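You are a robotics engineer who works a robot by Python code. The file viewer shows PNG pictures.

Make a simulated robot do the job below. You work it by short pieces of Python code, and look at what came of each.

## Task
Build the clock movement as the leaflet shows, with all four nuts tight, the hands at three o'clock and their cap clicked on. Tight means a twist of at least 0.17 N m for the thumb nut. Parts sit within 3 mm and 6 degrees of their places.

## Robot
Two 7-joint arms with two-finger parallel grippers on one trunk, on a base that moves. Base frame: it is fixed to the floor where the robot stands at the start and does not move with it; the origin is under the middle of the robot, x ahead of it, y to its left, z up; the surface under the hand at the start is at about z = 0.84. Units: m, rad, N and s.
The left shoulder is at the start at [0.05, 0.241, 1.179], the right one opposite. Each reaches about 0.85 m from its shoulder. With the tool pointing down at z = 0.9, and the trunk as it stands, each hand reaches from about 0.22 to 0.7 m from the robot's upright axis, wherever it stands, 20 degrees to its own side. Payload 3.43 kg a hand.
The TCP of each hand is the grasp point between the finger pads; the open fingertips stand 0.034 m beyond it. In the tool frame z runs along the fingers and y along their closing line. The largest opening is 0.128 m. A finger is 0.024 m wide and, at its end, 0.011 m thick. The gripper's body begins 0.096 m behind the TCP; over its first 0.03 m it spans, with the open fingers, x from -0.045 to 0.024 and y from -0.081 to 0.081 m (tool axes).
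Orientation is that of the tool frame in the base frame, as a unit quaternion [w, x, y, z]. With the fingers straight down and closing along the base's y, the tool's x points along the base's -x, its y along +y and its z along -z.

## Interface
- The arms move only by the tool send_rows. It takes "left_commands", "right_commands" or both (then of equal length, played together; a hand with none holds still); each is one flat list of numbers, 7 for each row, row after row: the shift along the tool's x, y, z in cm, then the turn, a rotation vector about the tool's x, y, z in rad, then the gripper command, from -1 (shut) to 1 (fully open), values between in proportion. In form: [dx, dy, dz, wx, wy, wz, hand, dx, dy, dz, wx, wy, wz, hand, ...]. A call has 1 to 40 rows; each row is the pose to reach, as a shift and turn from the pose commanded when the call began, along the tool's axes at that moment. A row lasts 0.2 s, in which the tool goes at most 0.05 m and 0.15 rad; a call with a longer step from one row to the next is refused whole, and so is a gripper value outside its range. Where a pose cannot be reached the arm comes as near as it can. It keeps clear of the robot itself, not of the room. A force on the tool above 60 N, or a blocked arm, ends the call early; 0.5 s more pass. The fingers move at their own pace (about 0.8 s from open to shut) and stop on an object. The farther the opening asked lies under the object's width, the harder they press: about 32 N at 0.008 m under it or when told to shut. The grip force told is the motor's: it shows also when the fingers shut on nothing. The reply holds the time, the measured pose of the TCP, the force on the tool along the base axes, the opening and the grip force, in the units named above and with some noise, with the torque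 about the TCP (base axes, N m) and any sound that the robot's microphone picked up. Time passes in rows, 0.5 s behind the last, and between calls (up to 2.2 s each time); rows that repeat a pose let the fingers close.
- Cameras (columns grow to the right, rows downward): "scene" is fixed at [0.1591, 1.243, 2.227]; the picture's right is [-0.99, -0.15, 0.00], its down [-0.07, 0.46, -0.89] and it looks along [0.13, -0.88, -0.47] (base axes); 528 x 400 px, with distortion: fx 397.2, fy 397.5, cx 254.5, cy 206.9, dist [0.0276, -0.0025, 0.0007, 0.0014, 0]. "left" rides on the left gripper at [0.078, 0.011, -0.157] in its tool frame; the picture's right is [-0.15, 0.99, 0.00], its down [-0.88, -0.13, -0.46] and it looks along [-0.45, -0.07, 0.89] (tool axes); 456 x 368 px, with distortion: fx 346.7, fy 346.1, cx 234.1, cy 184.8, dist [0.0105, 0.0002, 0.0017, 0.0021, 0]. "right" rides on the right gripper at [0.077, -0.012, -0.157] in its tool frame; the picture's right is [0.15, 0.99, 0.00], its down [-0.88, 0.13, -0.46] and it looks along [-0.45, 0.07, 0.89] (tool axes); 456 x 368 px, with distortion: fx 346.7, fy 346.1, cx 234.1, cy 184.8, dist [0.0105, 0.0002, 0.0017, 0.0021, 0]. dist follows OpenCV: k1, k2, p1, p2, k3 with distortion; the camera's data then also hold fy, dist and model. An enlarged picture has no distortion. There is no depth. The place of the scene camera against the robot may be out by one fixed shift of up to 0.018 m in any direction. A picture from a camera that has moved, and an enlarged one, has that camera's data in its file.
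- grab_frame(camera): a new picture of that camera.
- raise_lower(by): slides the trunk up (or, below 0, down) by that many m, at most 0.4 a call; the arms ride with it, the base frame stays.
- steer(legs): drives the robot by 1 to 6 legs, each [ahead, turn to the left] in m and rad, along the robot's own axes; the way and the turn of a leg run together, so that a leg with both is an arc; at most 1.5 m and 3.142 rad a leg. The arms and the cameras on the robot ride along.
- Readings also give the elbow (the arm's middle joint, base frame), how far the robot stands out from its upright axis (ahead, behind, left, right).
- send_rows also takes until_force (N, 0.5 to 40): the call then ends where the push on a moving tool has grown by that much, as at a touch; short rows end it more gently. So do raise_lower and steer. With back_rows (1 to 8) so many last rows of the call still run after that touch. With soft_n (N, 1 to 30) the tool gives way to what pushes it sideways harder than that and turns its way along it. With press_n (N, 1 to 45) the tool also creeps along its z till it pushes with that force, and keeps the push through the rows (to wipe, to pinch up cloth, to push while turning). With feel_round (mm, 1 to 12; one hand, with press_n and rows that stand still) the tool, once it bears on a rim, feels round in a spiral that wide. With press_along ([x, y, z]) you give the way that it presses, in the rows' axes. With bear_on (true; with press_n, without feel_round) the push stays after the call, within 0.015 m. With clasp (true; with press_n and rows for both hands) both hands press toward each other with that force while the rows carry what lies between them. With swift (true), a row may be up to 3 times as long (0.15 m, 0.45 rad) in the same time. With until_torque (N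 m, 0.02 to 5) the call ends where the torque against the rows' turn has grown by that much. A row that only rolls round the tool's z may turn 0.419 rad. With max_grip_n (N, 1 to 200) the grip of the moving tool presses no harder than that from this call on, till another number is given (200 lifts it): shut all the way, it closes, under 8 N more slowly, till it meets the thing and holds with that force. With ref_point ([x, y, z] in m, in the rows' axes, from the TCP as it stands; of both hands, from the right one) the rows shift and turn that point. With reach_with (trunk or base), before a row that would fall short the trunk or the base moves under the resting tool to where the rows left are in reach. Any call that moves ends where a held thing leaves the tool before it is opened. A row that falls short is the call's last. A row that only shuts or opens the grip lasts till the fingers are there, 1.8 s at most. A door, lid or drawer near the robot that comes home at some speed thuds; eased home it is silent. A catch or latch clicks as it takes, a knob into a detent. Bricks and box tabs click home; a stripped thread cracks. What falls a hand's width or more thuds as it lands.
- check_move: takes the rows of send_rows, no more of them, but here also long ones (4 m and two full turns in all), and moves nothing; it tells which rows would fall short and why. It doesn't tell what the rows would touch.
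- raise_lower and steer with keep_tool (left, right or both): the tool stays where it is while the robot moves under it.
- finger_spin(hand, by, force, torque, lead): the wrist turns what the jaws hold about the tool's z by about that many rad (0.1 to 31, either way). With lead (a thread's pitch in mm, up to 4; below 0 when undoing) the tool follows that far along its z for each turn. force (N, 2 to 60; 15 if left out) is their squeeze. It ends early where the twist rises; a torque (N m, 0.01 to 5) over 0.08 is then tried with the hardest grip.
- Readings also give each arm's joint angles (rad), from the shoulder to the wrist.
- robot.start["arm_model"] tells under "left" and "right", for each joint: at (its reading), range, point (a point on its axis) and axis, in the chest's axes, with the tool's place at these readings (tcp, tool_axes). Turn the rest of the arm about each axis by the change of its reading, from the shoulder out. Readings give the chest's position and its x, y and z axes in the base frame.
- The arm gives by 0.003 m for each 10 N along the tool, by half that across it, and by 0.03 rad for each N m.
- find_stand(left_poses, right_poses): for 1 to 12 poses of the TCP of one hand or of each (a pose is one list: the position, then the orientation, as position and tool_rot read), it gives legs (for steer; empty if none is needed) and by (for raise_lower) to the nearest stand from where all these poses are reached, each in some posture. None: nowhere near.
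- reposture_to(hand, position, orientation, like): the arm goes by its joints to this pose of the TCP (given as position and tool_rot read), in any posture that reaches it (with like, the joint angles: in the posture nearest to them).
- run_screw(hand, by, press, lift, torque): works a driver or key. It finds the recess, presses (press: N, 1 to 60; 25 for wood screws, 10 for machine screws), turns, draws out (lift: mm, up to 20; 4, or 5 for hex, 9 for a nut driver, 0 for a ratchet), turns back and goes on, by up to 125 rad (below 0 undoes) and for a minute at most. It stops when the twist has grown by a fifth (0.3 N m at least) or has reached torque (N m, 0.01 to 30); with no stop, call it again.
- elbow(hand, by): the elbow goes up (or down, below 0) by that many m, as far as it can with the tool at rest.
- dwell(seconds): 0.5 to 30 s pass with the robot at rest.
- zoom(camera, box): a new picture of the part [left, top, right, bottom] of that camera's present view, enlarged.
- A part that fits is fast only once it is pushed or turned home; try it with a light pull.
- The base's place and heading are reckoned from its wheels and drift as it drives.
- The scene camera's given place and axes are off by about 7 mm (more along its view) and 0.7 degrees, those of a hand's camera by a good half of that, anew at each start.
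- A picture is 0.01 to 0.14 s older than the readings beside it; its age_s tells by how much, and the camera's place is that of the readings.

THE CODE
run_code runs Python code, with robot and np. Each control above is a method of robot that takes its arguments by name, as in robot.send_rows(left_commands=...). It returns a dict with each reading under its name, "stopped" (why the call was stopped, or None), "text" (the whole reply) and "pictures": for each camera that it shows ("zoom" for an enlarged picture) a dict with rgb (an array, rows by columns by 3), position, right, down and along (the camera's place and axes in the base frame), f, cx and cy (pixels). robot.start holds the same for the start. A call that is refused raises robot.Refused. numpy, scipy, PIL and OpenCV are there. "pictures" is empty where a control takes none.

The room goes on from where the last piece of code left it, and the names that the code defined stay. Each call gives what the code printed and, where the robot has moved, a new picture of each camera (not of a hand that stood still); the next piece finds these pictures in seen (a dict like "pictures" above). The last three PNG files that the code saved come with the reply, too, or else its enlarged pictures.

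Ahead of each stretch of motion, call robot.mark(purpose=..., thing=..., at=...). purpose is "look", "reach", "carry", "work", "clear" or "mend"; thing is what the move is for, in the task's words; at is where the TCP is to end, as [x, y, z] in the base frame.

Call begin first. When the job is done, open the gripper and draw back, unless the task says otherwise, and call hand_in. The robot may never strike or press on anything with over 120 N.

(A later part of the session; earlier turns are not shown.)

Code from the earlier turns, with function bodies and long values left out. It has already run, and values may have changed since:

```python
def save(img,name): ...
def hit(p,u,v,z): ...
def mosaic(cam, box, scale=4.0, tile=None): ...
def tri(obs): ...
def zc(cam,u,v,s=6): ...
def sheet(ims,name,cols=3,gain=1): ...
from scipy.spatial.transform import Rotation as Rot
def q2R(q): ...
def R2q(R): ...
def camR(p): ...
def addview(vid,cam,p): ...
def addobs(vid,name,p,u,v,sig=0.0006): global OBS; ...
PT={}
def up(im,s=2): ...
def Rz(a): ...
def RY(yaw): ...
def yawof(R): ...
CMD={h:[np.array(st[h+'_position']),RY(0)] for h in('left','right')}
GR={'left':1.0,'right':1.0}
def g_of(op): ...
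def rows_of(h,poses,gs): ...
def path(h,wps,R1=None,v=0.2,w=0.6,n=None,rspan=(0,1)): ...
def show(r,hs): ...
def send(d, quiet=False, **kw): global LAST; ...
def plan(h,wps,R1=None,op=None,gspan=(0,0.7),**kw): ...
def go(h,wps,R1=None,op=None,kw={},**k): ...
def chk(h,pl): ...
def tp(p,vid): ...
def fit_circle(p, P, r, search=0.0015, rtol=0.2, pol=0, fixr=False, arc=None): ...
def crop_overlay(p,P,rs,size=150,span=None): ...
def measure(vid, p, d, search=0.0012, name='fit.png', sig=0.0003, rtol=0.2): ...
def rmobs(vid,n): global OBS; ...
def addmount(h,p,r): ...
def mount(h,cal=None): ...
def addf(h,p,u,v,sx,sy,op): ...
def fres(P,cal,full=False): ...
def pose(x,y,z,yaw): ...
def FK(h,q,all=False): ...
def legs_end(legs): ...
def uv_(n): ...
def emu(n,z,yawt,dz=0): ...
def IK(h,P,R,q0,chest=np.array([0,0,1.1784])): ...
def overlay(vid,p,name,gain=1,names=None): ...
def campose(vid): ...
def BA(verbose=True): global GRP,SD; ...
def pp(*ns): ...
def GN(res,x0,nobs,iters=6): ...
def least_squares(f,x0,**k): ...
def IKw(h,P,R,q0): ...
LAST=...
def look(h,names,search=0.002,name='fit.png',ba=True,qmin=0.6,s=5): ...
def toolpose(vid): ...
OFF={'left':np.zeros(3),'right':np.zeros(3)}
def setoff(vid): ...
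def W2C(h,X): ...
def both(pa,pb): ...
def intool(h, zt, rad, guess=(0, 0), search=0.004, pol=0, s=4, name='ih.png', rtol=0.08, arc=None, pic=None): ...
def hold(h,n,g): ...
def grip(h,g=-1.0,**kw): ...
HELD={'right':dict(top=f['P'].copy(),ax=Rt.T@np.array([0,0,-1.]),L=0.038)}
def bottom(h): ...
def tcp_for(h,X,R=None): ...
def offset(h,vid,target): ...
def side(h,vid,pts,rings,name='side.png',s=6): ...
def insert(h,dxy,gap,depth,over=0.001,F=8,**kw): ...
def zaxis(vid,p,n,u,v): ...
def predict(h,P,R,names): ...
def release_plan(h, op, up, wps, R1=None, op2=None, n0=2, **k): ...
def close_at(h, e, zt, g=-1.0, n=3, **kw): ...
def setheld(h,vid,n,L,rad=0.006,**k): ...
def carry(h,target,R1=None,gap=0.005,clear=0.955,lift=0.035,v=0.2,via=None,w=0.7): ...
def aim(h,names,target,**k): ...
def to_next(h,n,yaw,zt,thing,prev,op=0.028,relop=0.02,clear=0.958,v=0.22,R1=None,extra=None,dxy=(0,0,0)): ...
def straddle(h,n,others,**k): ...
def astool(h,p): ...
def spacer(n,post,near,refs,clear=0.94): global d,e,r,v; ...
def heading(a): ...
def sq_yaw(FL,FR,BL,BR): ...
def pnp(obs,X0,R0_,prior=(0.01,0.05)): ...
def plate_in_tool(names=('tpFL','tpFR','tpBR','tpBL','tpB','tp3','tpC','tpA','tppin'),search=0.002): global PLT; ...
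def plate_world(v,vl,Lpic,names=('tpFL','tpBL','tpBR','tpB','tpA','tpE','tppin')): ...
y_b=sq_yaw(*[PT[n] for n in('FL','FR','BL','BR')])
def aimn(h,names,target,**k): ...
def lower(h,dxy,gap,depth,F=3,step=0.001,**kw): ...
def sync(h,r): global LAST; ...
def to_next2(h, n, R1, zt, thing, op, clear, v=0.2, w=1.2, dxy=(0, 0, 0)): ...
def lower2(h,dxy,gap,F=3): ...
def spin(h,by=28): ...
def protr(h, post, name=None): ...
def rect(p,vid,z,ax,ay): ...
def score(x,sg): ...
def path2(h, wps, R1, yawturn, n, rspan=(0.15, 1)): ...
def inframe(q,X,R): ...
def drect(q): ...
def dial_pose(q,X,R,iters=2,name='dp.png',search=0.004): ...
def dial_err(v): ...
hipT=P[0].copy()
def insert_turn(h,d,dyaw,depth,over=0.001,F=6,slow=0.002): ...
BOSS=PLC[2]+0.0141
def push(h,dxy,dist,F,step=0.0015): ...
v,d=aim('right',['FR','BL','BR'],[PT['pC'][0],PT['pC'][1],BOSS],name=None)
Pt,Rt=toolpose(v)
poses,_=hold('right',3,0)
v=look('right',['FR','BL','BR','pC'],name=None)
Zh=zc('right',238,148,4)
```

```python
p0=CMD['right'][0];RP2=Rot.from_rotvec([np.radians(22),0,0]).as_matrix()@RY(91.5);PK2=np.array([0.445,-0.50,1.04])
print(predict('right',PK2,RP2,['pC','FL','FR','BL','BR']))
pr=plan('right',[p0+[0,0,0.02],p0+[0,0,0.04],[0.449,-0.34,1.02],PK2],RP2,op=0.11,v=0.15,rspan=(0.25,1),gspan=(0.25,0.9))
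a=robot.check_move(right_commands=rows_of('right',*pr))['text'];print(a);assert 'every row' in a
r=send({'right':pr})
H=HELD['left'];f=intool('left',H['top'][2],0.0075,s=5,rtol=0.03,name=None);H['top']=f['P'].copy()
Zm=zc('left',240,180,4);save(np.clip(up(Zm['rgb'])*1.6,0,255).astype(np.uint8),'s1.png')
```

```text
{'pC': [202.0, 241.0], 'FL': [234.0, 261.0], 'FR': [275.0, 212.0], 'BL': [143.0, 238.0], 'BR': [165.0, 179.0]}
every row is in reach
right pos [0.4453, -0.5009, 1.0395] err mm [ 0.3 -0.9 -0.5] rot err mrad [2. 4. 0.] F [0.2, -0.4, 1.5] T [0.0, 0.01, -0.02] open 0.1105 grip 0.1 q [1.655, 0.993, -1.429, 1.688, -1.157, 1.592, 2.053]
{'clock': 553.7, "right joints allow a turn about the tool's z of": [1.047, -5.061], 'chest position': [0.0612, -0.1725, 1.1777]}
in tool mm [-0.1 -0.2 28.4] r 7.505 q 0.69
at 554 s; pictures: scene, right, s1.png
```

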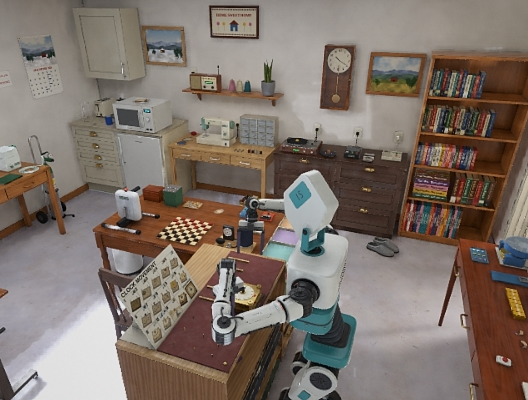

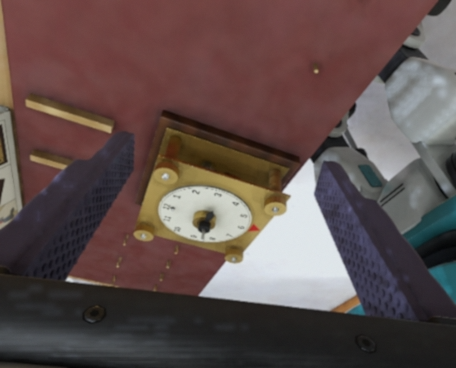

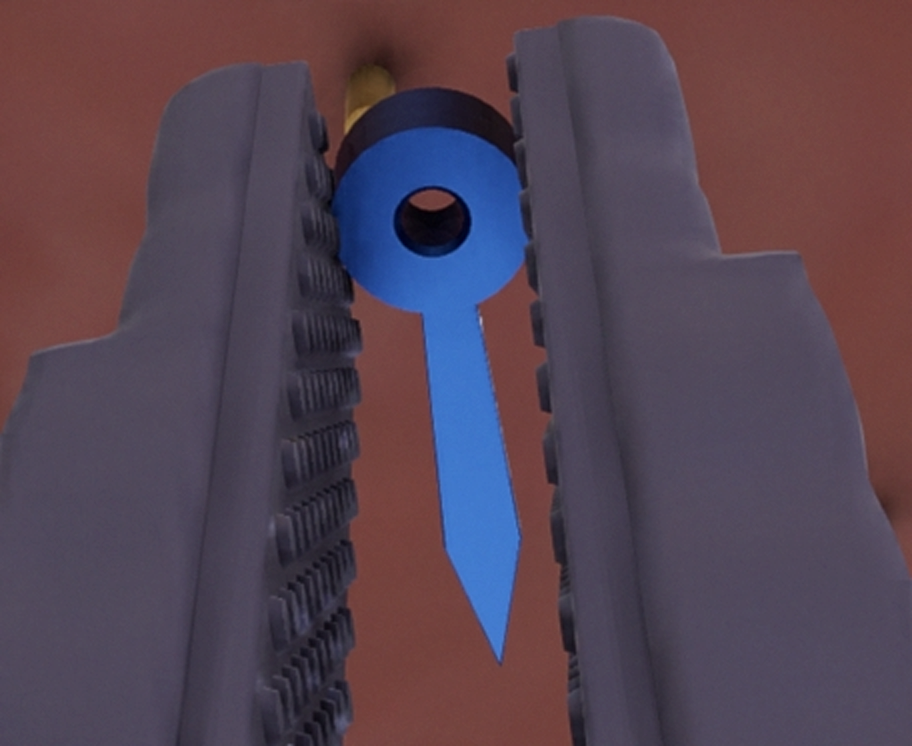

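```python
P=hit(astool('left',Zm),np.array([500,445,521])/2-.25,np.array([664,546,537])/2-.25,H['top'][2]+0.0068)-H['top'];print((np.hypot(P[:,0],P[:,1])*1e3).round(2),np.degrees(np.arctan2(P[:,1],P[:,0])).round(1),np.linalg.norm((PT['min_tip']-PT['min'])[:2]))
minT=P[0].copy();R1=RY(y_b);R1=Rz(y_b-heading(R1@minT))@R1;print(yawof(R1))
OFF['left']=np.array([-0.0002,0.0003,0.0005]);T=tcp_for('left',PT['pC']+[0,0,0.004],R1);p0=CMD['left'][0]
robot.mark(purpose='carry',thing='minute hand',at=(T-[0,0,0.019]).tolist())
pl=plan('left',[[0.46,-0.21,0.998],[T[0]+0.001,T[1]+0.015,0.996],T],R1,v=0.15,rspan=(0,0.85))
a=robot.check_move(left_commands=rows_of('left',*pl))['text'];print(a);assert 'every row' in a
r=send({'left':pl})
v,d=aim('left',['FL','FR','BL','BR'],'pC')
vr=look('right',['FL','FR','BL','BR'],name='f2.png')
d=offset('left',v,PT['pC']);Pt,Rt=toolpose(v);b=Pt+Rt@bottom('left');print('heading',heading(Rt@minT))
qs=side('right',vr,[b,PT['pC']],[(b,0.0075),(PT['pC'],0.001),(b+Rt@minT*[1,1,0]+[0,0,0.0012],0.0003)],s=5)
```

```text
[43.61 31.82 31.84] [-179.6 -174.1  174.7] 0.04343334924250424
-11.776107367534994
every row is in reach
left pos [0.4501, -0.2943, 0.9825] err mm [-0.2 -0.9 -1.6] rot err mrad [ 6. -1.  7.] F [0.6, 0.0, -0.1] T [0.02, -0.03, -0.01] open 0.014 grip 32.4 q [1.545, 0.141, -1.41, 1.621, 1.553, -1.733, 1.515]
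{'clock': 556.0, "left joints allow a turn about the tool's z of": [4.363, -1.396], 'chest position': [0.0607, -0.1726, 1.1779]}
L81 {'FL': [0.4, -0.7], 'FR': [0.2, -0.8], 'BL': [0.4, -0.9], 'BR': [0.2, -0.9]}
cost 235.6 nobs 563 rms mm 0.187 grp [-4.9 -7.2 -0.4 -0.1 -0.5 -8.1]
left [-1.8 -3.  -4.8 -9.2  4.3 -1.5] +- [0.1 0.3 0.5 0.5 0.5 0.5] mount [ 0.0822  0.0094 -0.16  ]
right [ 2.9 -5.3 -2.2  1.8  3.9 -3.9] +- [0.1 0.3 0.5 0.4 0.4 0.5] mount [ 0.0836 -0.0093 -0.1569]
big: []
VD [-0.3  0.7 -0.   0.1  0.   1.1]
in tool mm [-0.06 -0.18 28.4 ] r 7.466 q 0.78
slip mm [0.04 0.01 0.  ]
target - part bottom mm [-0.51  0.6  -2.2 ] tilt mrad [-1.1  4.7]
R82 {'FL': [0.7, -0.6], 'FR': [0.8, -0.5], 'BL': [0.3, -0.8], 'BR': [0.4, -0.4]}
cost 236.5 nobs 567 rms mm 0.186 grp [-4.8 -7.2 -0.4 -0.1 -0.5 -8.1]
left [-1.8 -3.  -4.8 -9.2  4.3 -1.5] +- [0.1 0.3 0.5 0.5 0.5 0.5] mount [ 0.0822  0.0094 -0.16  ]
right [ 2.9 -5.3 -2.2  1.8  3.9 -3.9] +- [0.1 0.3 0.5 0.4 0.4 0.5] mount [ 0.0836 -0.0093 -0.1569]
big: []
VD [-0.4 -0.3  0.6  0.   0.   0.3]
target - part bottom mm [-0.5   0.6  -2.19] tilt mrad [-1.1  4.7]
heading -11.605851266103647
at 556 s; pictures: scene, left, fit.png, f2.png, side.png
```

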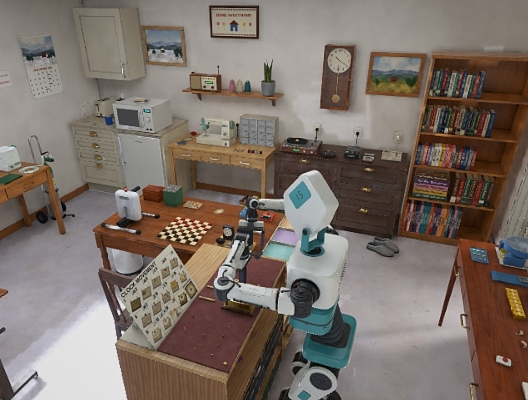

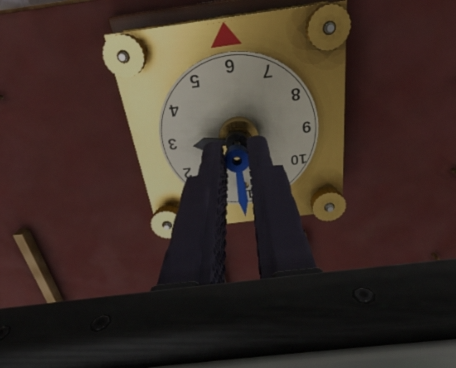

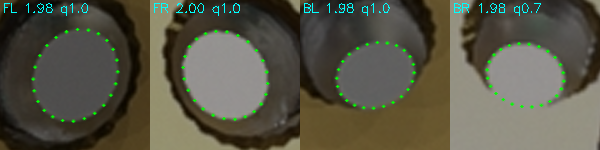

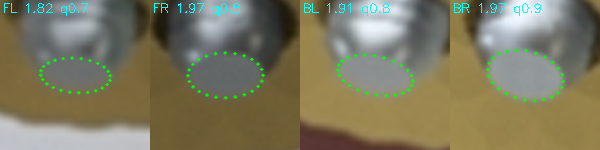

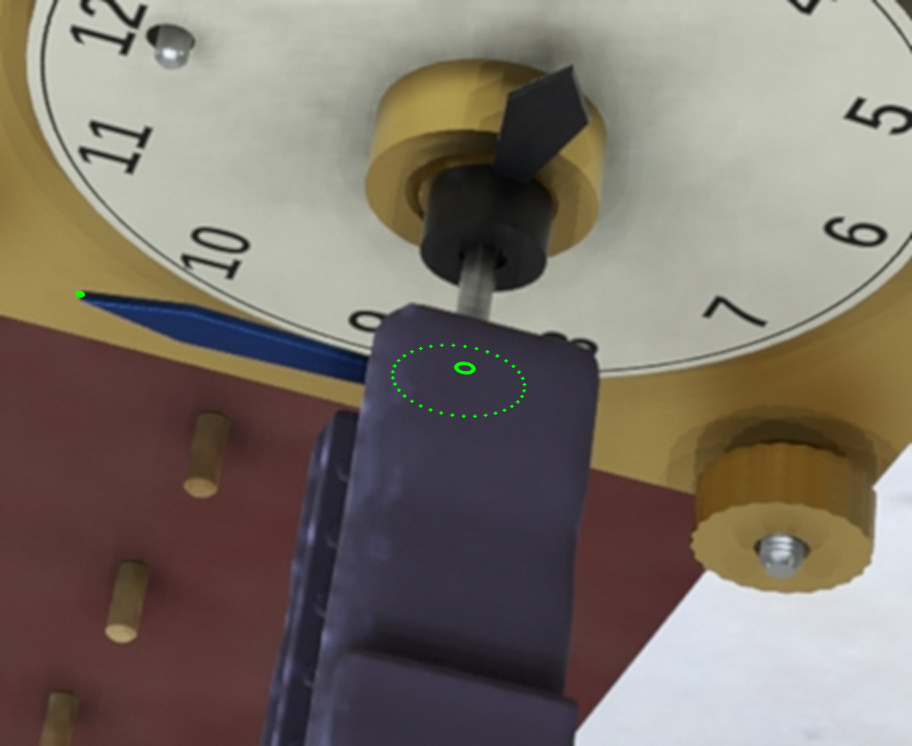

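```python
best=[]
for z in np.arange(0.927,0.9315,0.001):
    g=fit_circle(qs,[PT['pC'][0],PT['pC'][1],z],0.0075,search=0.002,rtol=0.03,arc=(0,180));best.append((round(z,4),((g['P']-PT['pC'])[:2]*1e3).round(2).tolist(),round(g['q'],2)))
print(best)
r=insert_turn('left',d,y_b-heading(Rt@minT),PT['pC'][2]-0.9288,over=0.0015,F=12)
v,d=aim('left',['FL','FR','BL','BR'],[PT['pC'][0],PT['pC'][1],0.9288]);Pt,Rt=toolpose(v);print('heading',heading(Rt@minT))
save(up(zc('right',198,222,5)['rgb']),'s1.png')
```

```text
[(np.float64(0.927), [-0.33, 3.05], np.float64(0.83)), (np.float64(0.928), [-0.3, 1.52], np.float64(0.82)), (np.float64(0.929), [-0.26, -0.01], np.float64(0.83)), (np.float64(0.93), [-0.23, -1.54], np.float64(0.83)), (np.float64(0.931), [-0.19, -3.07], np.float64(0.83))]
left pos [0.4492, -0.293, 0.9653] err mm [-0.6 -0.2  0.3] rot err mrad [ 4. -0.  9.] F [-0.2, 0.3, 1.9] T [-0.01, 0.0, 0.02] open 0.014 grip 31.6 q [1.513, 0.147, -1.431, 1.63, 1.522, -1.709, 1.506]
{'clock': 559.0, "left joints allow a turn about the tool's z of": [4.363, -1.571], 'chest position': [0.0606, -0.1725, 1.1779]}
went down mm 17.2 of 17.6
L83 {'FL': [0.8, 0.8], 'FR': [0.4, 0.4], 'BL': [1.2, 0.5], 'BR': [0.8, 0.0]}
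cost 238.9 nobs 571 rms mm 0.186 grp [-4.8 -7.2 -0.4 -0.1 -0.5 -8.1]
left [-1.8 -3.  -4.8 -9.2  4.3 -1.6] +- [0.1 0.3 0.5 0.5 0.5 0.5] mount [ 0.0822  0.0094 -0.16  ]
right [ 2.9 -5.3 -2.2  1.8  3.9 -3.9] +- [0.1 0.3 0.5 0.4 0.4 0.5] mount [ 0.0836 -0.0093 -0.1569]
big: []
VD [-0.4 -0.5 -0.7 -0.7  0.5  1.7]
in tool mm [-0.07 -0.19 28.4 ] r 7.469 q 0.69
slip mm [-0.01 -0.01  0.  ]
target - part bottom mm [-0.05  0.25  0.25] tilt mrad [0.2 3.7]
heading -12.172498342849266
at 559 s; pictures: scene, left, fit.png, s1.png
```

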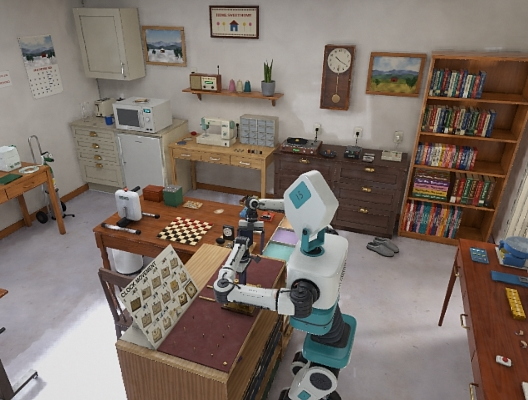

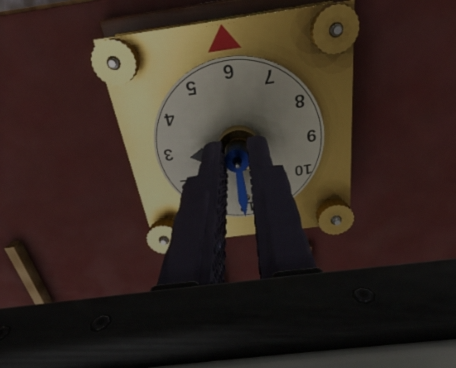

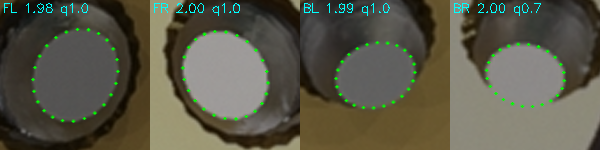

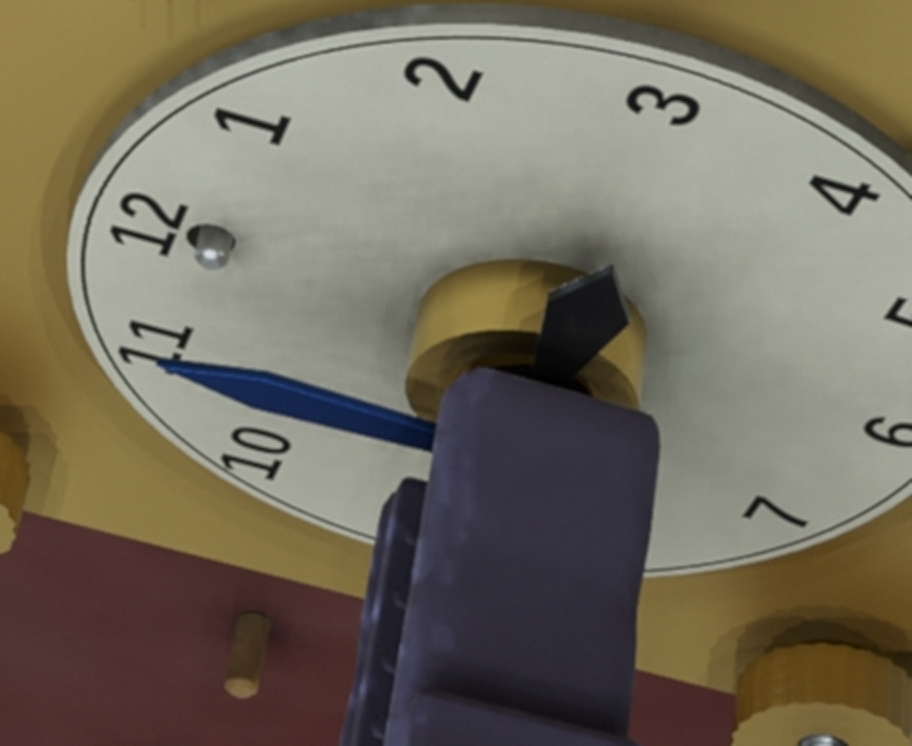

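```python
Za=zc('left',240,180,4)
robot.mark(purpose='clear',thing='minute hand',at=(CMD['left'][0]+[0,0,0.03]).tolist())
poses,_=hold('left',3,0);r=send({'left':(poses,[g_of(0.014),g_of(0.019),g_of(0.025)])})
Zb=zc('left',240,180,4);sheet([up(Za['rgb']),up(Zb['rgb'])],'s1.png',cols=2,gain=1.5)
```

```text
left pos [0.4509, -0.2932, 0.964] err mm [ 1.1 -0.4 -1. ] rot err mrad [ 4. -0.  3.] F [-0.4, 0.7, 0.2] T [0.03, -0.02, 0.0] open 0.0247 grip 0.0 q [1.511, 0.147, -1.433, 1.632, 1.52, -1.707, 1.501]
{'clock': 560.6, "left joints allow a turn about the tool's z of": [4.363, -1.571], 'chest position': [0.0607, -0.1726, 1.1779]}
at 561 s; pictures: scene, left, s1.png
```

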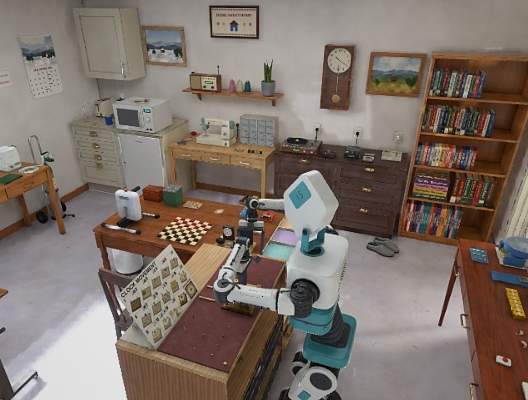

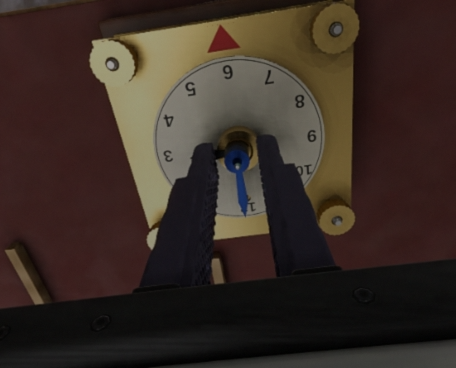

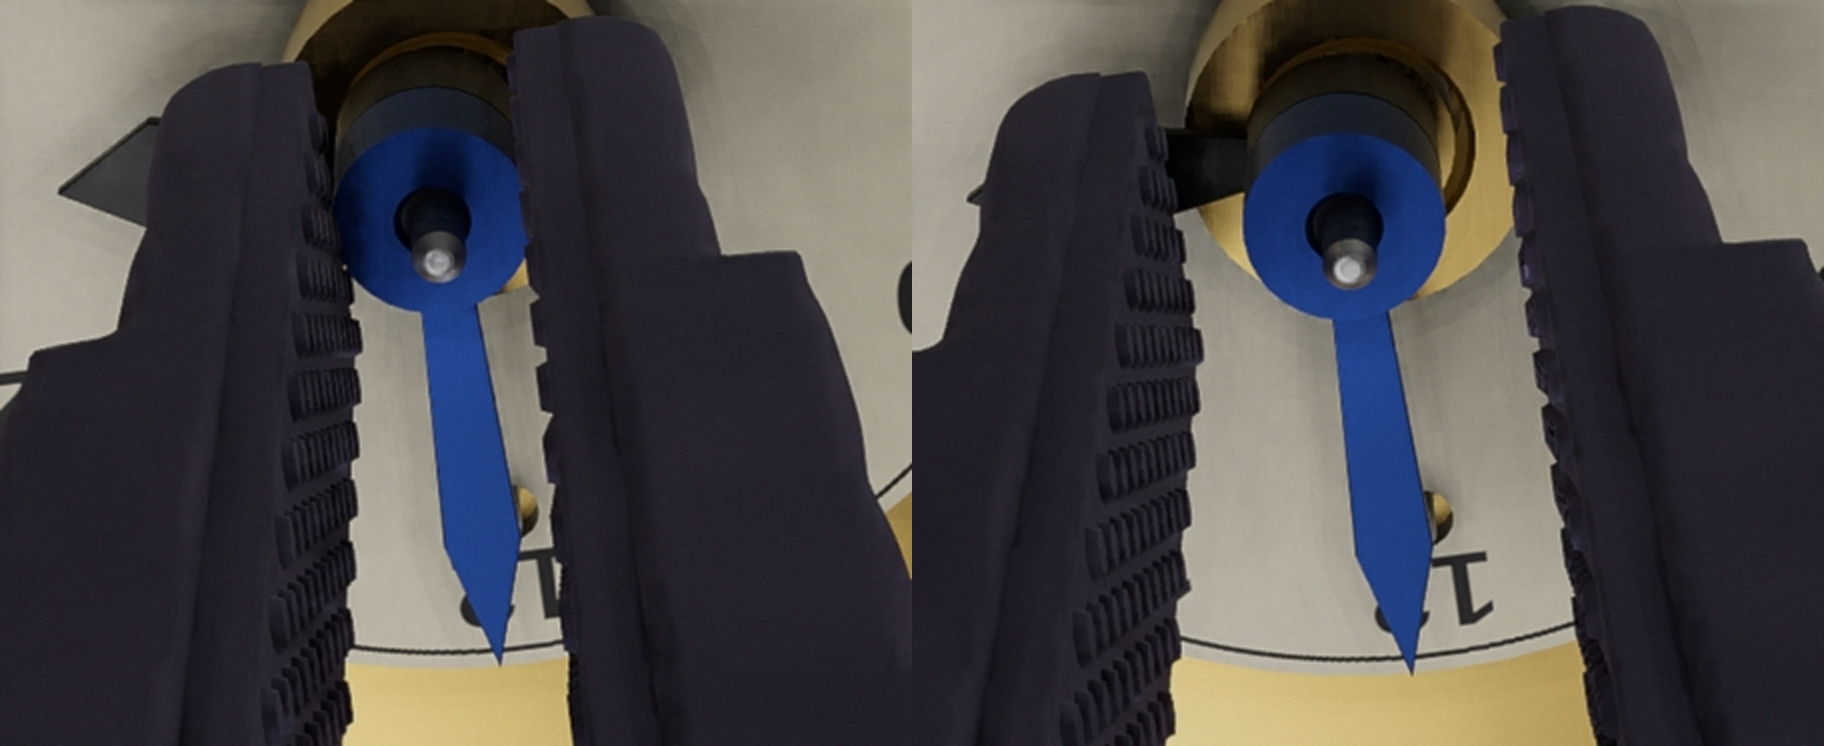

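```python
OFF['left']=np.array([0.0,-0.0003,0.0003]);pp('cap')
p0=CMD['left'][0];G=W2C('left',PT['cap']+[0,0,0.0245])
pl=plan('left',[p0+[0,0,0.012],p0+[0,0,0.025],[0.452,-0.25,0.998],[0.459,0.04,0.965],G+[0,-0.002,0.04],G],RY(-20),op=0.028,v=0.2,rspan=(0.2,0.8))
a=robot.check_move(left_commands=rows_of('left',*pl))['text'];print(a);assert 'every row' in a
robot.mark(purpose='reach',thing='cap',at=G.tolist())
r=send({'left':pl})
v,e=straddle('left','cap',[],name='f1.png')
f=intool('left',e[2]+0.003,0.007,guess=e[:2],s=5,rtol=0.04)
RZ=zc('right',198,222,5);save(up(RZ['rgb']),'s1.png')
```

```text
cap [0.4616 0.0976 0.8592] [0.2 0.2 0.6]
every row is in reach
left pos [0.4605, 0.097, 0.883] err mm [-1.1 -0.9 -0.4] rot err mrad [ 7.  3. 10.] F [-0.2, 0.1, 0.4] T [0.0, -0.04, -0.03] open 0.0269 grip 0.0 q [1.187, 1.463, -1.4, 2.229, 1.408, -1.438, 0.67]
{'clock': 564.2, "left joints allow a turn about the tool's z of": [3.665, -2.269], 'chest position': [0.06, -0.1713, 1.1825]}
L84 {'cap': [-0.6, 0.0]}
cost 239.2 nobs 572 rms mm 0.185 grp [-4.8 -7.2 -0.4 -0.1 -0.5 -8.1]
left [-1.8 -3.  -4.8 -9.2  4.3 -1.7] +- [0.1 0.3 0.5 0.5 0.4 0.5] mount [ 0.0822  0.0093 -0.16  ]
right [ 2.9 -5.3 -2.2  1.8  4.  -4. ] +- [0.1 0.3 0.5 0.4 0.4 0.5] mount [ 0.0836 -0.0093 -0.1569]
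big: []
VD [ 0.4  0.   0.2 -0.  -0.3  0. ]
part in tool mm [-0.25  1.19 23.55] seen
in tool mm [-0.25  1.19 26.55] r 6.963 q 0.99
at 564 s; pictures: scene, left, f1.png, ih.png, s1.png
```

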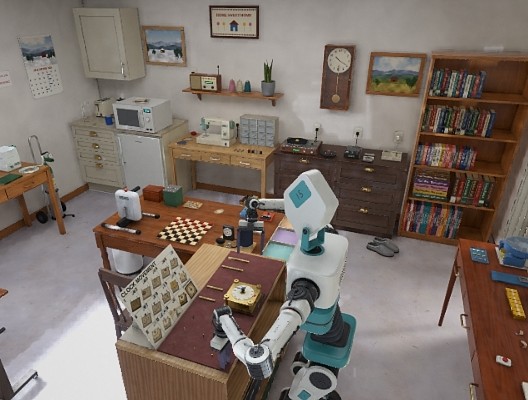

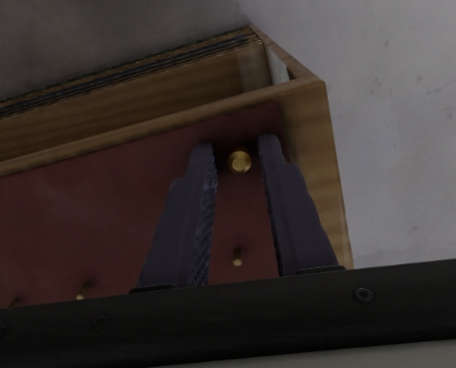

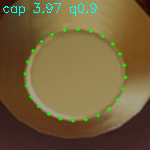

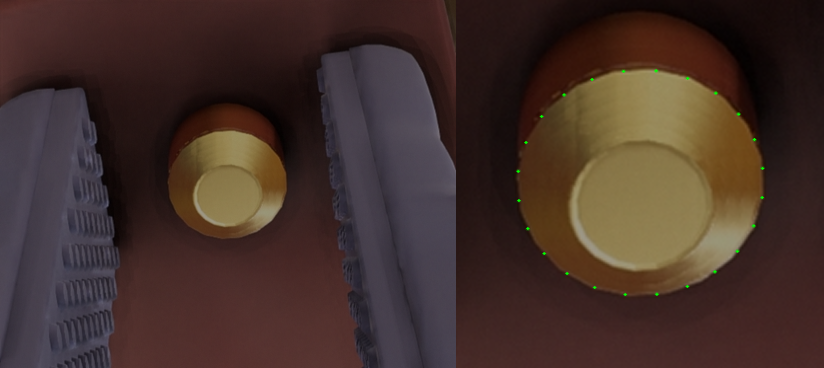

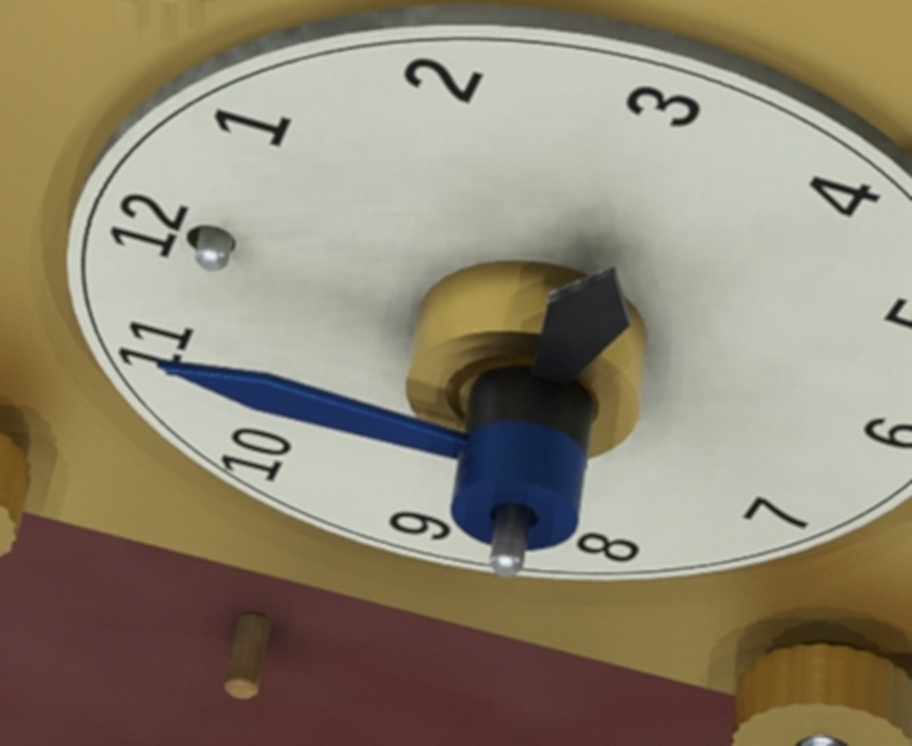

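```python
r=close_at('left',[0,e[1]*0.8,0.024],0.024)
f=intool('left',0.0272,0.007,s=5,rtol=0.04,name=None);f4=intool('left',0.0242,0.004,s=5,rtol=0.04,name='ih.png',pic=f['pic'])
HELD['left']=dict(top=f4['P'].copy(),ax=np.array([0,0,1.]),L=0.012,rad=0.004)
R1=RY(-95);OFF['left']=np.array([0.0,0.0,0.0]);T=tcp_for('left',PT['pC']+[0,0,0.005],R1);p0=CMD['left'][0]
robot.mark(purpose='carry',thing='cap',at=(T-[0,0,0.012]).tolist())
pl=plan('left',[p0+[0,0,0.025],[0.46,0.05,0.955],[0.453,-0.2,1.0],[T[0],T[1]+0.015,0.998],T],R1,v=0.2,w=0.7,rspan=(0.1,0.9))
a=robot.check_move(left_commands=rows_of('left',*pl))['text'];print(a);assert 'every row' in a
r=send({'left':pl})
v,d=aim('left',['FL','FR','BL','BR'],'pC')
vr=look('right',['FL','FR','BL','BR'],name='f2.png')
d=offset('left',v,PT['pC']);Pt,Rt=toolpose(v);b=Pt+Rt@bottom('left')
qs=side('right',vr,[b,PT['pC']],[(b,0.007),(b+[0,0,0.009],0.007),(PT['pC'],0.001)],s=7)
```

```text
left pos [0.4608, 0.097, 0.8849] err mm [-1.1 -1.8  1.5] rot err mrad [ 7.  3. 10.] F [-0.4, -0.1, -0.3] T [0.02, -0.02, 0.0] open 0.0131 grip 31.7 q [1.189, 1.466, -1.396, 2.229, 1.412, -1.44, 0.665]
{'clock': 565.3, "left joints allow a turn about the tool's z of": [3.665, -2.269], 'chest position': [0.06, -0.1713, 1.1825]}
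in tool mm [-0.55 -0.12 27.2 ] r 6.983 q 0.75
in tool mm [-0.52 -0.07 24.2 ] r 3.976 q 0.83
every row is in reach
left pos [0.4515, -0.2935, 0.9843] err mm [ 1.2 -0.7 -1.1] rot err mrad [ 3. -3.  4.] F [-0.4, 0.1, -0.2] T [-0.03, 0.0, 0.03] open 0.0131 grip 31.3 q [1.581, 0.148, -1.443, 1.628, 1.585, -1.702, 0.063]
{'clock': 569.0, "left joints allow a turn about the tool's z of": [2.967, -2.967], 'chest position': [0.061, -0.1727, 1.1755]}
L85 {'FL': [2.2, 0.8], 'FR': [2.3, 1.3], 'BL': [1.7, 0.8], 'BR': [1.7, 1.3]}
cost 243.8 nobs 576 rms mm 0.185 grp [-4.8 -7.2 -0.4 -0.1 -0.5 -8.1]
left [-1.8 -2.9 -4.8 -9.1  4.3 -1.7] +- [0.1 0.3 0.5 0.5 0.4 0.5] mount [ 0.0821  0.0093 -0.1599]
right [ 2.9 -5.3 -2.1  1.8  3.9 -3.9] +- [0.1 0.3 0.5 0.4 0.4 0.5] mount [ 0.0836 -0.0093 -0.1569]
big: []
VD [-1.6 -0.6  0.8 -0.3  1.1  0.6]
in tool mm [-0.63 -0.02 24.2 ] r 3.811 q 0.97
slip mm [-0.12  0.05  0.  ]
target - part bottom mm [-0.4   1.15 -4.03] tilt mrad [3.5 0.3]
R86 {'FL': [0.5, -0.5], 'FR': [0.6, -0.3], 'BL': [0.2, -0.5], 'BR': [0.3, -0.2]}
cost 244.3 nobs 580 rms mm 0.184 grp [-4.8 -7.2 -0.4 -0.1 -0.5 -8.1]
left [-1.8 -2.9 -4.8 -9.1  4.3 -1.7] +- [0.1 0.3 0.5 0.5 0.4 0.5] mount [ 0.0821  0.0093 -0.16  ]
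right [ 2.9 -5.3 -2.2  1.8  3.9 -4. ] +- [0.1 0.3 0.5 0.4 0.4 0.5] mount [ 0.0835 -0.0093 -0.1569]
big: []
VD [-0.3 -0.3  0.4  0.1  0.1 -0. ]
target - part bottom mm [-0.4   1.15 -4.  ] tilt mrad [3.5 0.3]
at 569 s; pictures: scene, left, fit.png, f2.png, side.png
```

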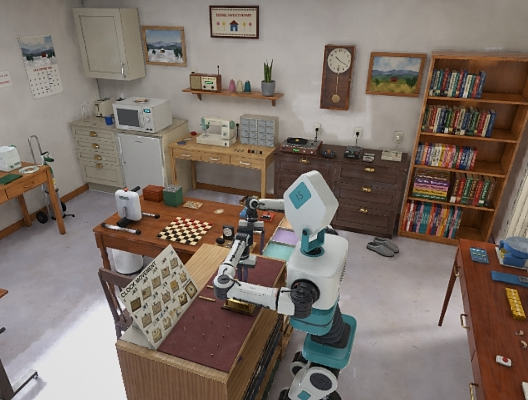

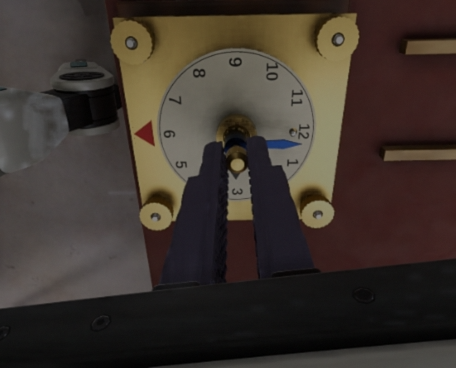

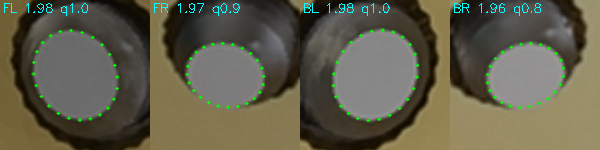

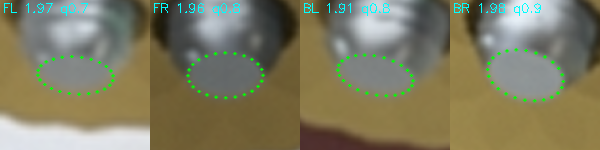

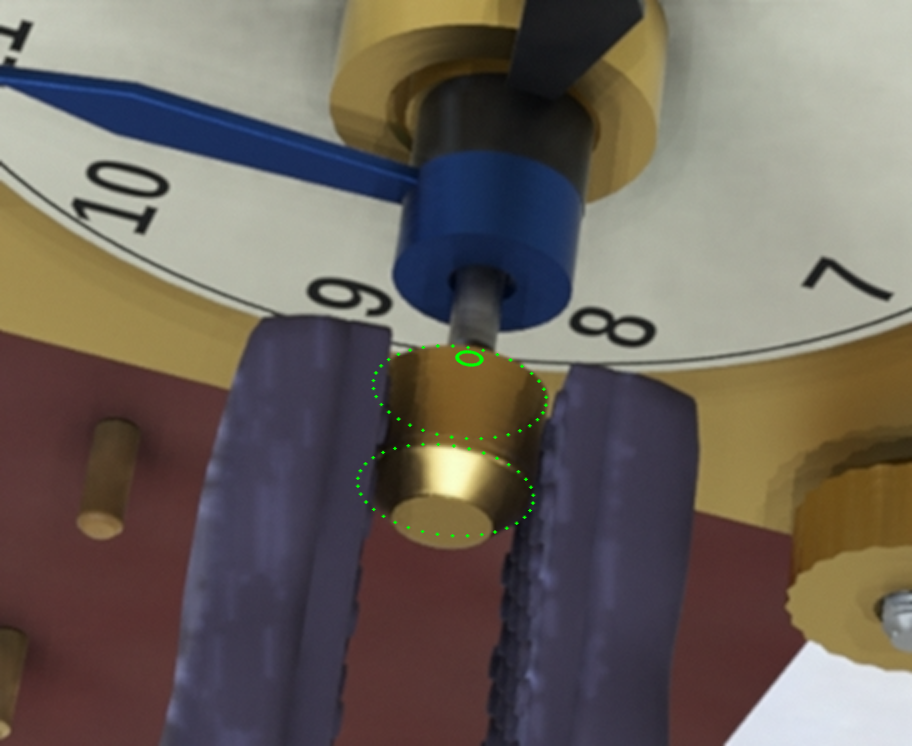

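```python
print(CMD['left'], d, GR)
zc('right',198,222,5)
```

```text
[array([ 0.4503, -0.2928,  0.9854]), array([[ 0.0872,  0.9962, -0.    ],
       [ 0.9962, -0.0872, -0.    ],
       [ 0.    , -0.    , -1.    ]])] [-0.0004  0.0012 -0.004 ] {'left': np.float64(-1.0), 'right': np.float64(0.71875)}
at 569 s; pictures: 1141_zoom.png
```

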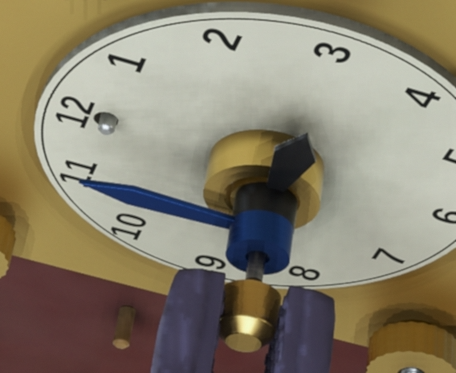

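```python
robot.mark(purpose='work',thing='cap',at=[0.450,-0.292,0.973])
r=insert_turn('left',d,0.0,0.007,over=0.001,F=10)
print(r['text'])
zc('right',198,222,5)
```

```text
left pos [0.4492, -0.2924, 0.976] err mm [-0.7 -0.7  2.6] rot err mrad [-0. -6.  4.] F [-1.0, 1.7, 7.2] T [0.01, 0.02, -0.02] open 0.0131 grip 32.3 q [1.566, 0.154, -1.454, 1.635, 1.567, -1.688, 0.063]
{'clock': 571.5, "left joints allow a turn about the tool's z of": [2.967, -2.967], 'chest position': [0.0606, -0.1725, 1.1757]}
went down mm 8.3 of 11.0
clock: 571.5
left_position: [0.4492, -0.2924, 0.976]
left_tool_rot: [0.002, 0.736, 0.677, 0.002]
left_force: [-1.0, 1.7, 7.2]
left_ft_torque: [0.01, 0.02, -0.02]
left_opening: 0.0131
left_grasp_force: 32.3
left_joint angles: [1.566, 0.154, -1.454, 1.635, 1.567, -1.688, 0.063]
left_elbow: [0.4731, 0.0035, 1.1754]
right_position: [0.4451, -0.5006, 1.0398]
right_tool_rot: [-0.137, 0.702, -0.686, -0.132]
right_force: [1.7, 0.8, 0.1]
right_ft_torque: [-0.02, -0.01, 0.0]
right_opening: 0.1105
right_grasp_force: 0.1
right_joint angles: [1.667, 0.991, -1.44, 1.684, -1.152, 1.593, 2.053]
right_elbow: [0.1775, -0.7033, 1.1951]
left joints allow a turn about the tool's z of: [2.967, -2.967]
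trunk travel left (down, up): [-0.349, 0.052]
robot x, y, heading: [0.059, -0.1773, -0.233]
stands out: [0.533, 0.28, 0.322, 0.555]
chest position: [0.0606, -0.1725, 1.1757]
chest axes: [[0.9723, -0.2339, 0.0005], [0.2339, 0.9723, -0.0001], [-0.0005, 0.0002, 1.0]]
at 572 s; pictures: scene, left, 1143_zoom.png
```

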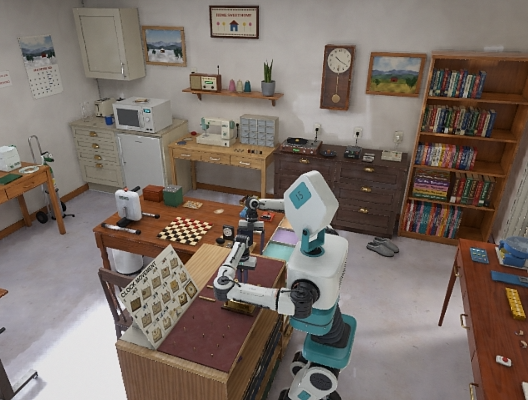

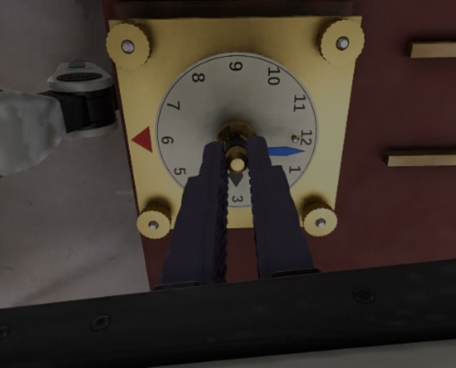

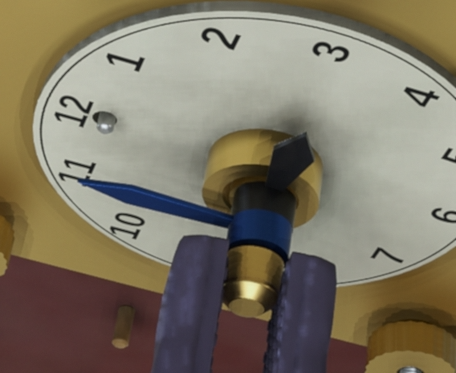

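```python
r=push('left',(0.0002,0.0),0.008,20,step=0.001)
print(r['text'])
zc('right',198,222,5)
```

```text
left pos [0.4498, -0.292, 0.9745] err mm [-0.3 -0.3  9.1] rot err mrad [-3. -6.  4.] F [-1.0, 2.8, 21.6] T [0.03, 0.04, 0.0] open 0.0132 grip 32.5 q [1.56, 0.155, -1.454, 1.635, 1.564, -1.686, 0.061]
{'clock': 573.3, "left joints allow a turn about the tool's z of": [2.967, -2.967], 'chest position': [0.0604, -0.1713, 1.1751], 'heard': 'snap'}
went down mm 1.5 of 8.0
clock: 573.3
left_position: [0.4498, -0.292, 0.9745]
left_tool_rot: [0.003, 0.736, 0.677, 0.001]
left_force: [-1.0, 2.8, 21.6]
left_ft_torque: [0.03, 0.04, 0.0]
left_opening: 0.0132
left_grasp_force: 32.5
left_joint angles: [1.56, 0.155, -1.454, 1.635, 1.564, -1.686, 0.061]
left_elbow: [0.4727, 0.0045, 1.1746]
right_position: [0.445, -0.5006, 1.0402]
right_tool_rot: [-0.137, 0.702, -0.686, -0.132]
right_force: [0.1, -0.9, 0.3]
right_ft_torque: [0.01, 0.0, -0.03]
right_opening: 0.1105
right_grasp_force: 0.0
right_joint angles: [1.667, 0.991, -1.44, 1.686, -1.152, 1.593, 2.053]
right_elbow: [0.1775, -0.7033, 1.1951]
left joints allow a turn about the tool's z of: [2.967, -2.967]
trunk travel left (down, up): [-0.349, 0.052]
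robot x, y, heading: [0.059, -0.1773, -0.233]
stands out: [0.532, 0.28, 0.322, 0.554]
chest position: [0.0604, -0.1713, 1.1751]
chest axes: [[0.9723, -0.2339, 0.0016], [0.2339, 0.9723, -0.0003], [-0.0015, 0.0007, 1.0]]
heard: snap
at 573 s; pictures: scene, 1146_zoom.png
```

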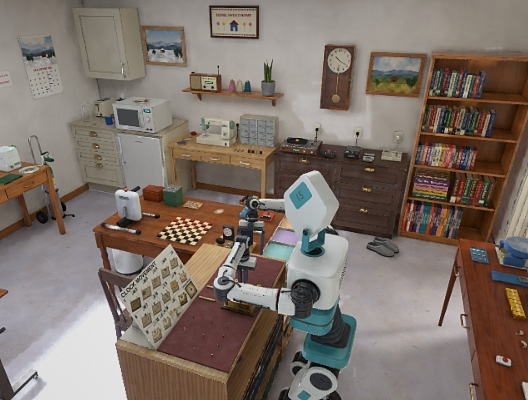

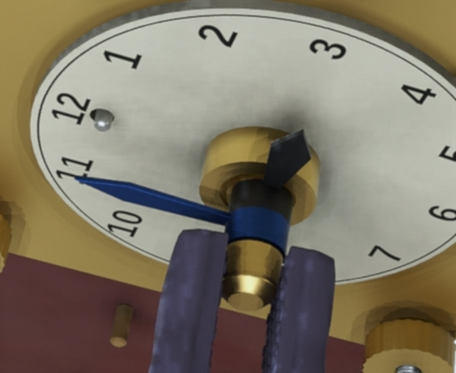

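```python
p0,R=CMD['left'];zs=[0.968,0.971,0.9735,0.975,0.976,0.9765,0.9765,0.9765]
poses=[(np.array([p0[0],p0[1],z]),R) for z in zs]
r=send({'left':(poses,[GR['left']]*len(poses))})
print(r['text'])
zc('right',198,222,5)
```

```text
left pos [0.45, -0.2921, 0.9745] err mm [-0.1 -0.4 -2. ] rot err mrad [-0. -3.  4.] F [-2.5, 0.9, -3.5] T [-0.06, 0.03, 0.02] open 0.0131 grip 31.9 q [1.562, 0.155, -1.452, 1.637, 1.567, -1.688, 0.063]
{'clock': 575.0, "left joints allow a turn about the tool's z of": [2.967, -2.967], 'chest position': [0.0613, -0.1728, 1.1756]}
clock: 575.0
left_position: [0.45, -0.2921, 0.9745]
left_tool_rot: [0.001, 0.736, 0.677, 0.001]
left_force: [-2.5, 0.9, -3.5]
left_mean force: [-2.55, -0.54, -3.09]
left_ft_torque: [-0.06, 0.03, 0.02]
left_opening: 0.0131
left_grasp_force: 31.9
left_joint angles: [1.562, 0.155, -1.452, 1.637, 1.567, -1.688, 0.063]
left_elbow: [0.4727, 0.0045, 1.1746]
right_position: [0.4453, -0.5003, 1.0401]
right_tool_rot: [-0.137, 0.702, -0.686, -0.132]
right_force: [-0.6, -0.8, -0.3]
right_mean force: [0.21, 0.15, -0.07]
right_ft_torque: [-0.04, -0.01, 0.01]
right_opening: 0.1105
right_grasp_force: 0.0
right_joint angles: [1.669, 0.991, -1.44, 1.684, -1.15, 1.593, 2.054]
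right_elbow: [0.1775, -0.7033, 1.1951]
left joints allow a turn about the tool's z of: [2.967, -2.967]
trunk travel left (down, up): [-0.349, 0.052]
robot x, y, heading: [0.059, -0.1773, -0.233]
stands out: [0.533, 0.28, 0.322, 0.555]
chest position: [0.0613, -0.1728, 1.1756]
chest axes: [[0.9722, -0.234, 0.0001], [0.234, 0.9722, 0.0001], [-0.0001, -0.0001, 1.0]]
at 575 s; pictures: scene, 1149_zoom.png
```

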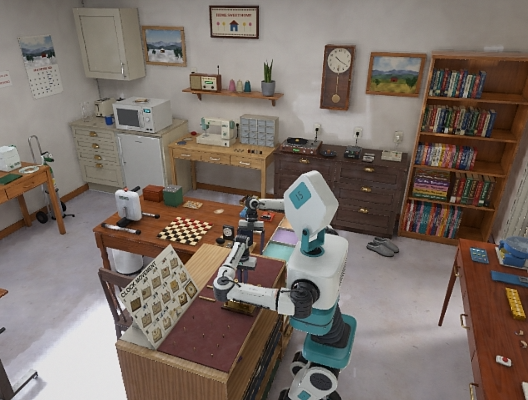

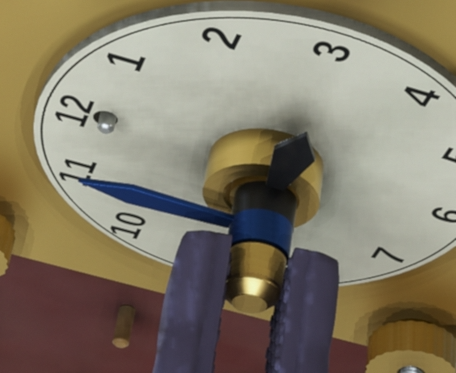

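```python
p0,R=CMD['left'];end=np.array([0.45,-0.18,1.08])
robot.mark(purpose='clear',thing='cap',at=list(end))
pn=np.array([0.4503,-0.2920,0.9750])
poses=[(pn,R)]*4;gs=[GR['left'],g_of(0.014),g_of(0.019),g_of(0.025)]
keep=(CMD['left'][0].copy(),GR['left'])
CMD['left'][0]=pn;GR['left']=g_of(0.025)
pl=plan('left',[pn+[0,0,0.02],pn+[0,0,0.045],end],None,0.09,gspan=(0.25,0.9))
CMD['left'][0],GR['left']=keep
print(len(pl[0]));print(np.array([p for p,_ in pl[0]]).round(4))
r=send({'left':(poses+[(pn,R)]+pl[0],gs+[g_of(0.025)]+pl[1])})
print(r['text'])
zc('right',198,222,5)
```

```text
7
[[ 0.4503 -0.292   0.9849]
 [ 0.4503 -0.292   1.0142]
 [ 0.4503 -0.2806  1.0459]
 [ 0.4502 -0.2521  1.0655]
 [ 0.4501 -0.2189  1.0759]
 [ 0.45   -0.1899  1.0796]
 [ 0.45   -0.18    1.08  ]]
left pos [0.4508, -0.1817, 1.0801] err mm [ 0.8 -1.7  0.1] rot err mrad [ 1. -1.  4.] F [0.4, -0.2, -0.9] T [-0.03, -0.01, 0.03] open 0.0901 grip 0.1 q [1.798, 0.49, -1.381, 1.885, 1.857, -1.787, 0.028]
{'clock': 578.5, "left joints allow a turn about the tool's z of": [2.967, -3.665], 'chest position': [0.0608, -0.1732, 1.1793]}
clock: 578.5
left_position: [0.4508, -0.1817, 1.0801]
left_tool_rot: [0.0, 0.736, 0.677, 0.001]
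left_force: [0.4, -0.2, -0.9]
left_ft_torque: [-0.03, -0.01, 0.03]
left_opening: 0.0901
left_grasp_force: 0.1
left_joint angles: [1.798, 0.49, -1.381, 1.885, 1.857, -1.787, 0.028]
left_elbow: [0.4629, 0.1111, 1.2459]
right_position: [0.4454, -0.5004, 1.0397]
right_tool_rot: [-0.137, 0.702, -0.687, -0.132]
right_force: [-0.5, 0.4, -0.5]
right_ft_torque: [-0.01, 0.0, -0.01]
right_opening: 0.1105
right_grasp_force: 0.1
right_joint angles: [1.662, 0.993, -1.443, 1.688, -1.155, 1.587, 2.051]
right_elbow: [0.1735, -0.7031, 1.1997]
left joints allow a turn about the tool's z of: [2.967, -3.665]
trunk travel left (down, up): [-0.349, 0.052]
robot x, y, heading: [0.059, -0.1773, -0.233]
stands out: [0.533, 0.28, 0.43, 0.555]
chest position: [0.0608, -0.1732, 1.1793]
chest axes: [[0.9722, -0.234, 0.0], [0.234, 0.9722, 0.0001], [0.0, -0.0001, 1.0]]
at 578 s; pictures: scene, left, 1152_zoom.png
```

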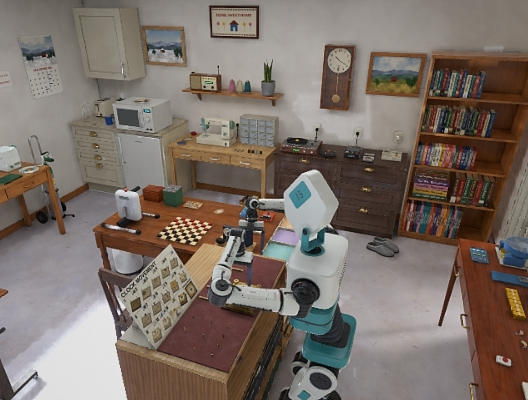

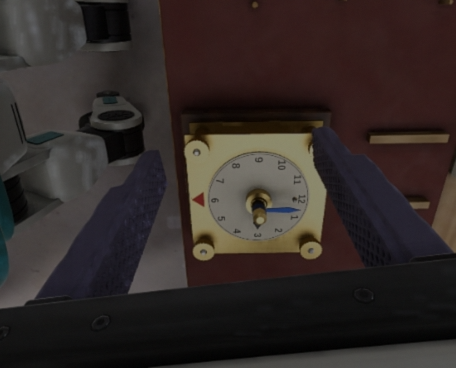

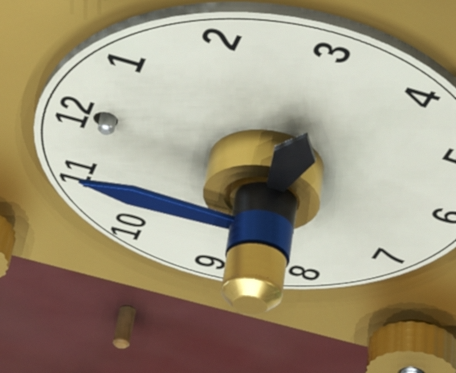

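```python
a=robot.zoom(camera='left',box=[200,150,324,250])['pictures']['zoom']
b=robot.zoom(camera='right',box=[140,178,256,272])['pictures']['zoom']
from PIL import Image
for n,p in (('finL',a),('finR',b)):
    im=Image.fromarray(p['rgb']);im=im.resize((im.width*2,im.height*2),Image.LANCZOS);im.save(f'/tmp/{n}.png');print(p['rgb'].shape,{k:v for k,v in p.items() if k!='rgb'})
```

```text
(373, 456, 3) {'position': array([ 0.4688, -0.1067,  1.2368]), 'right': array([ 0.9736, -0.2283,  0.0003]), 'down': array([-0.2035, -0.8677,  0.4535]), 'along': array([-0.1033, -0.4417, -0.8912]), 'f': 1276.6, 'cx': 125.5, 'cy': 130.2, 'age_s': 0.112}
(373, 456, 3) {'position': array([ 0.4586, -0.6312,  1.1562]), 'right': array([-0.9853, -0.1589, -0.0634]), 'down': array([-0.152 ,  0.6429,  0.7507]), 'along': array([-0.0786,  0.7492, -0.6576]), 'f': 1362.2, 'cx': 370.0, 'cy': 28.3, 'age_s': 0.111}
at 578 s; pictures: finL.png, finR.png
```

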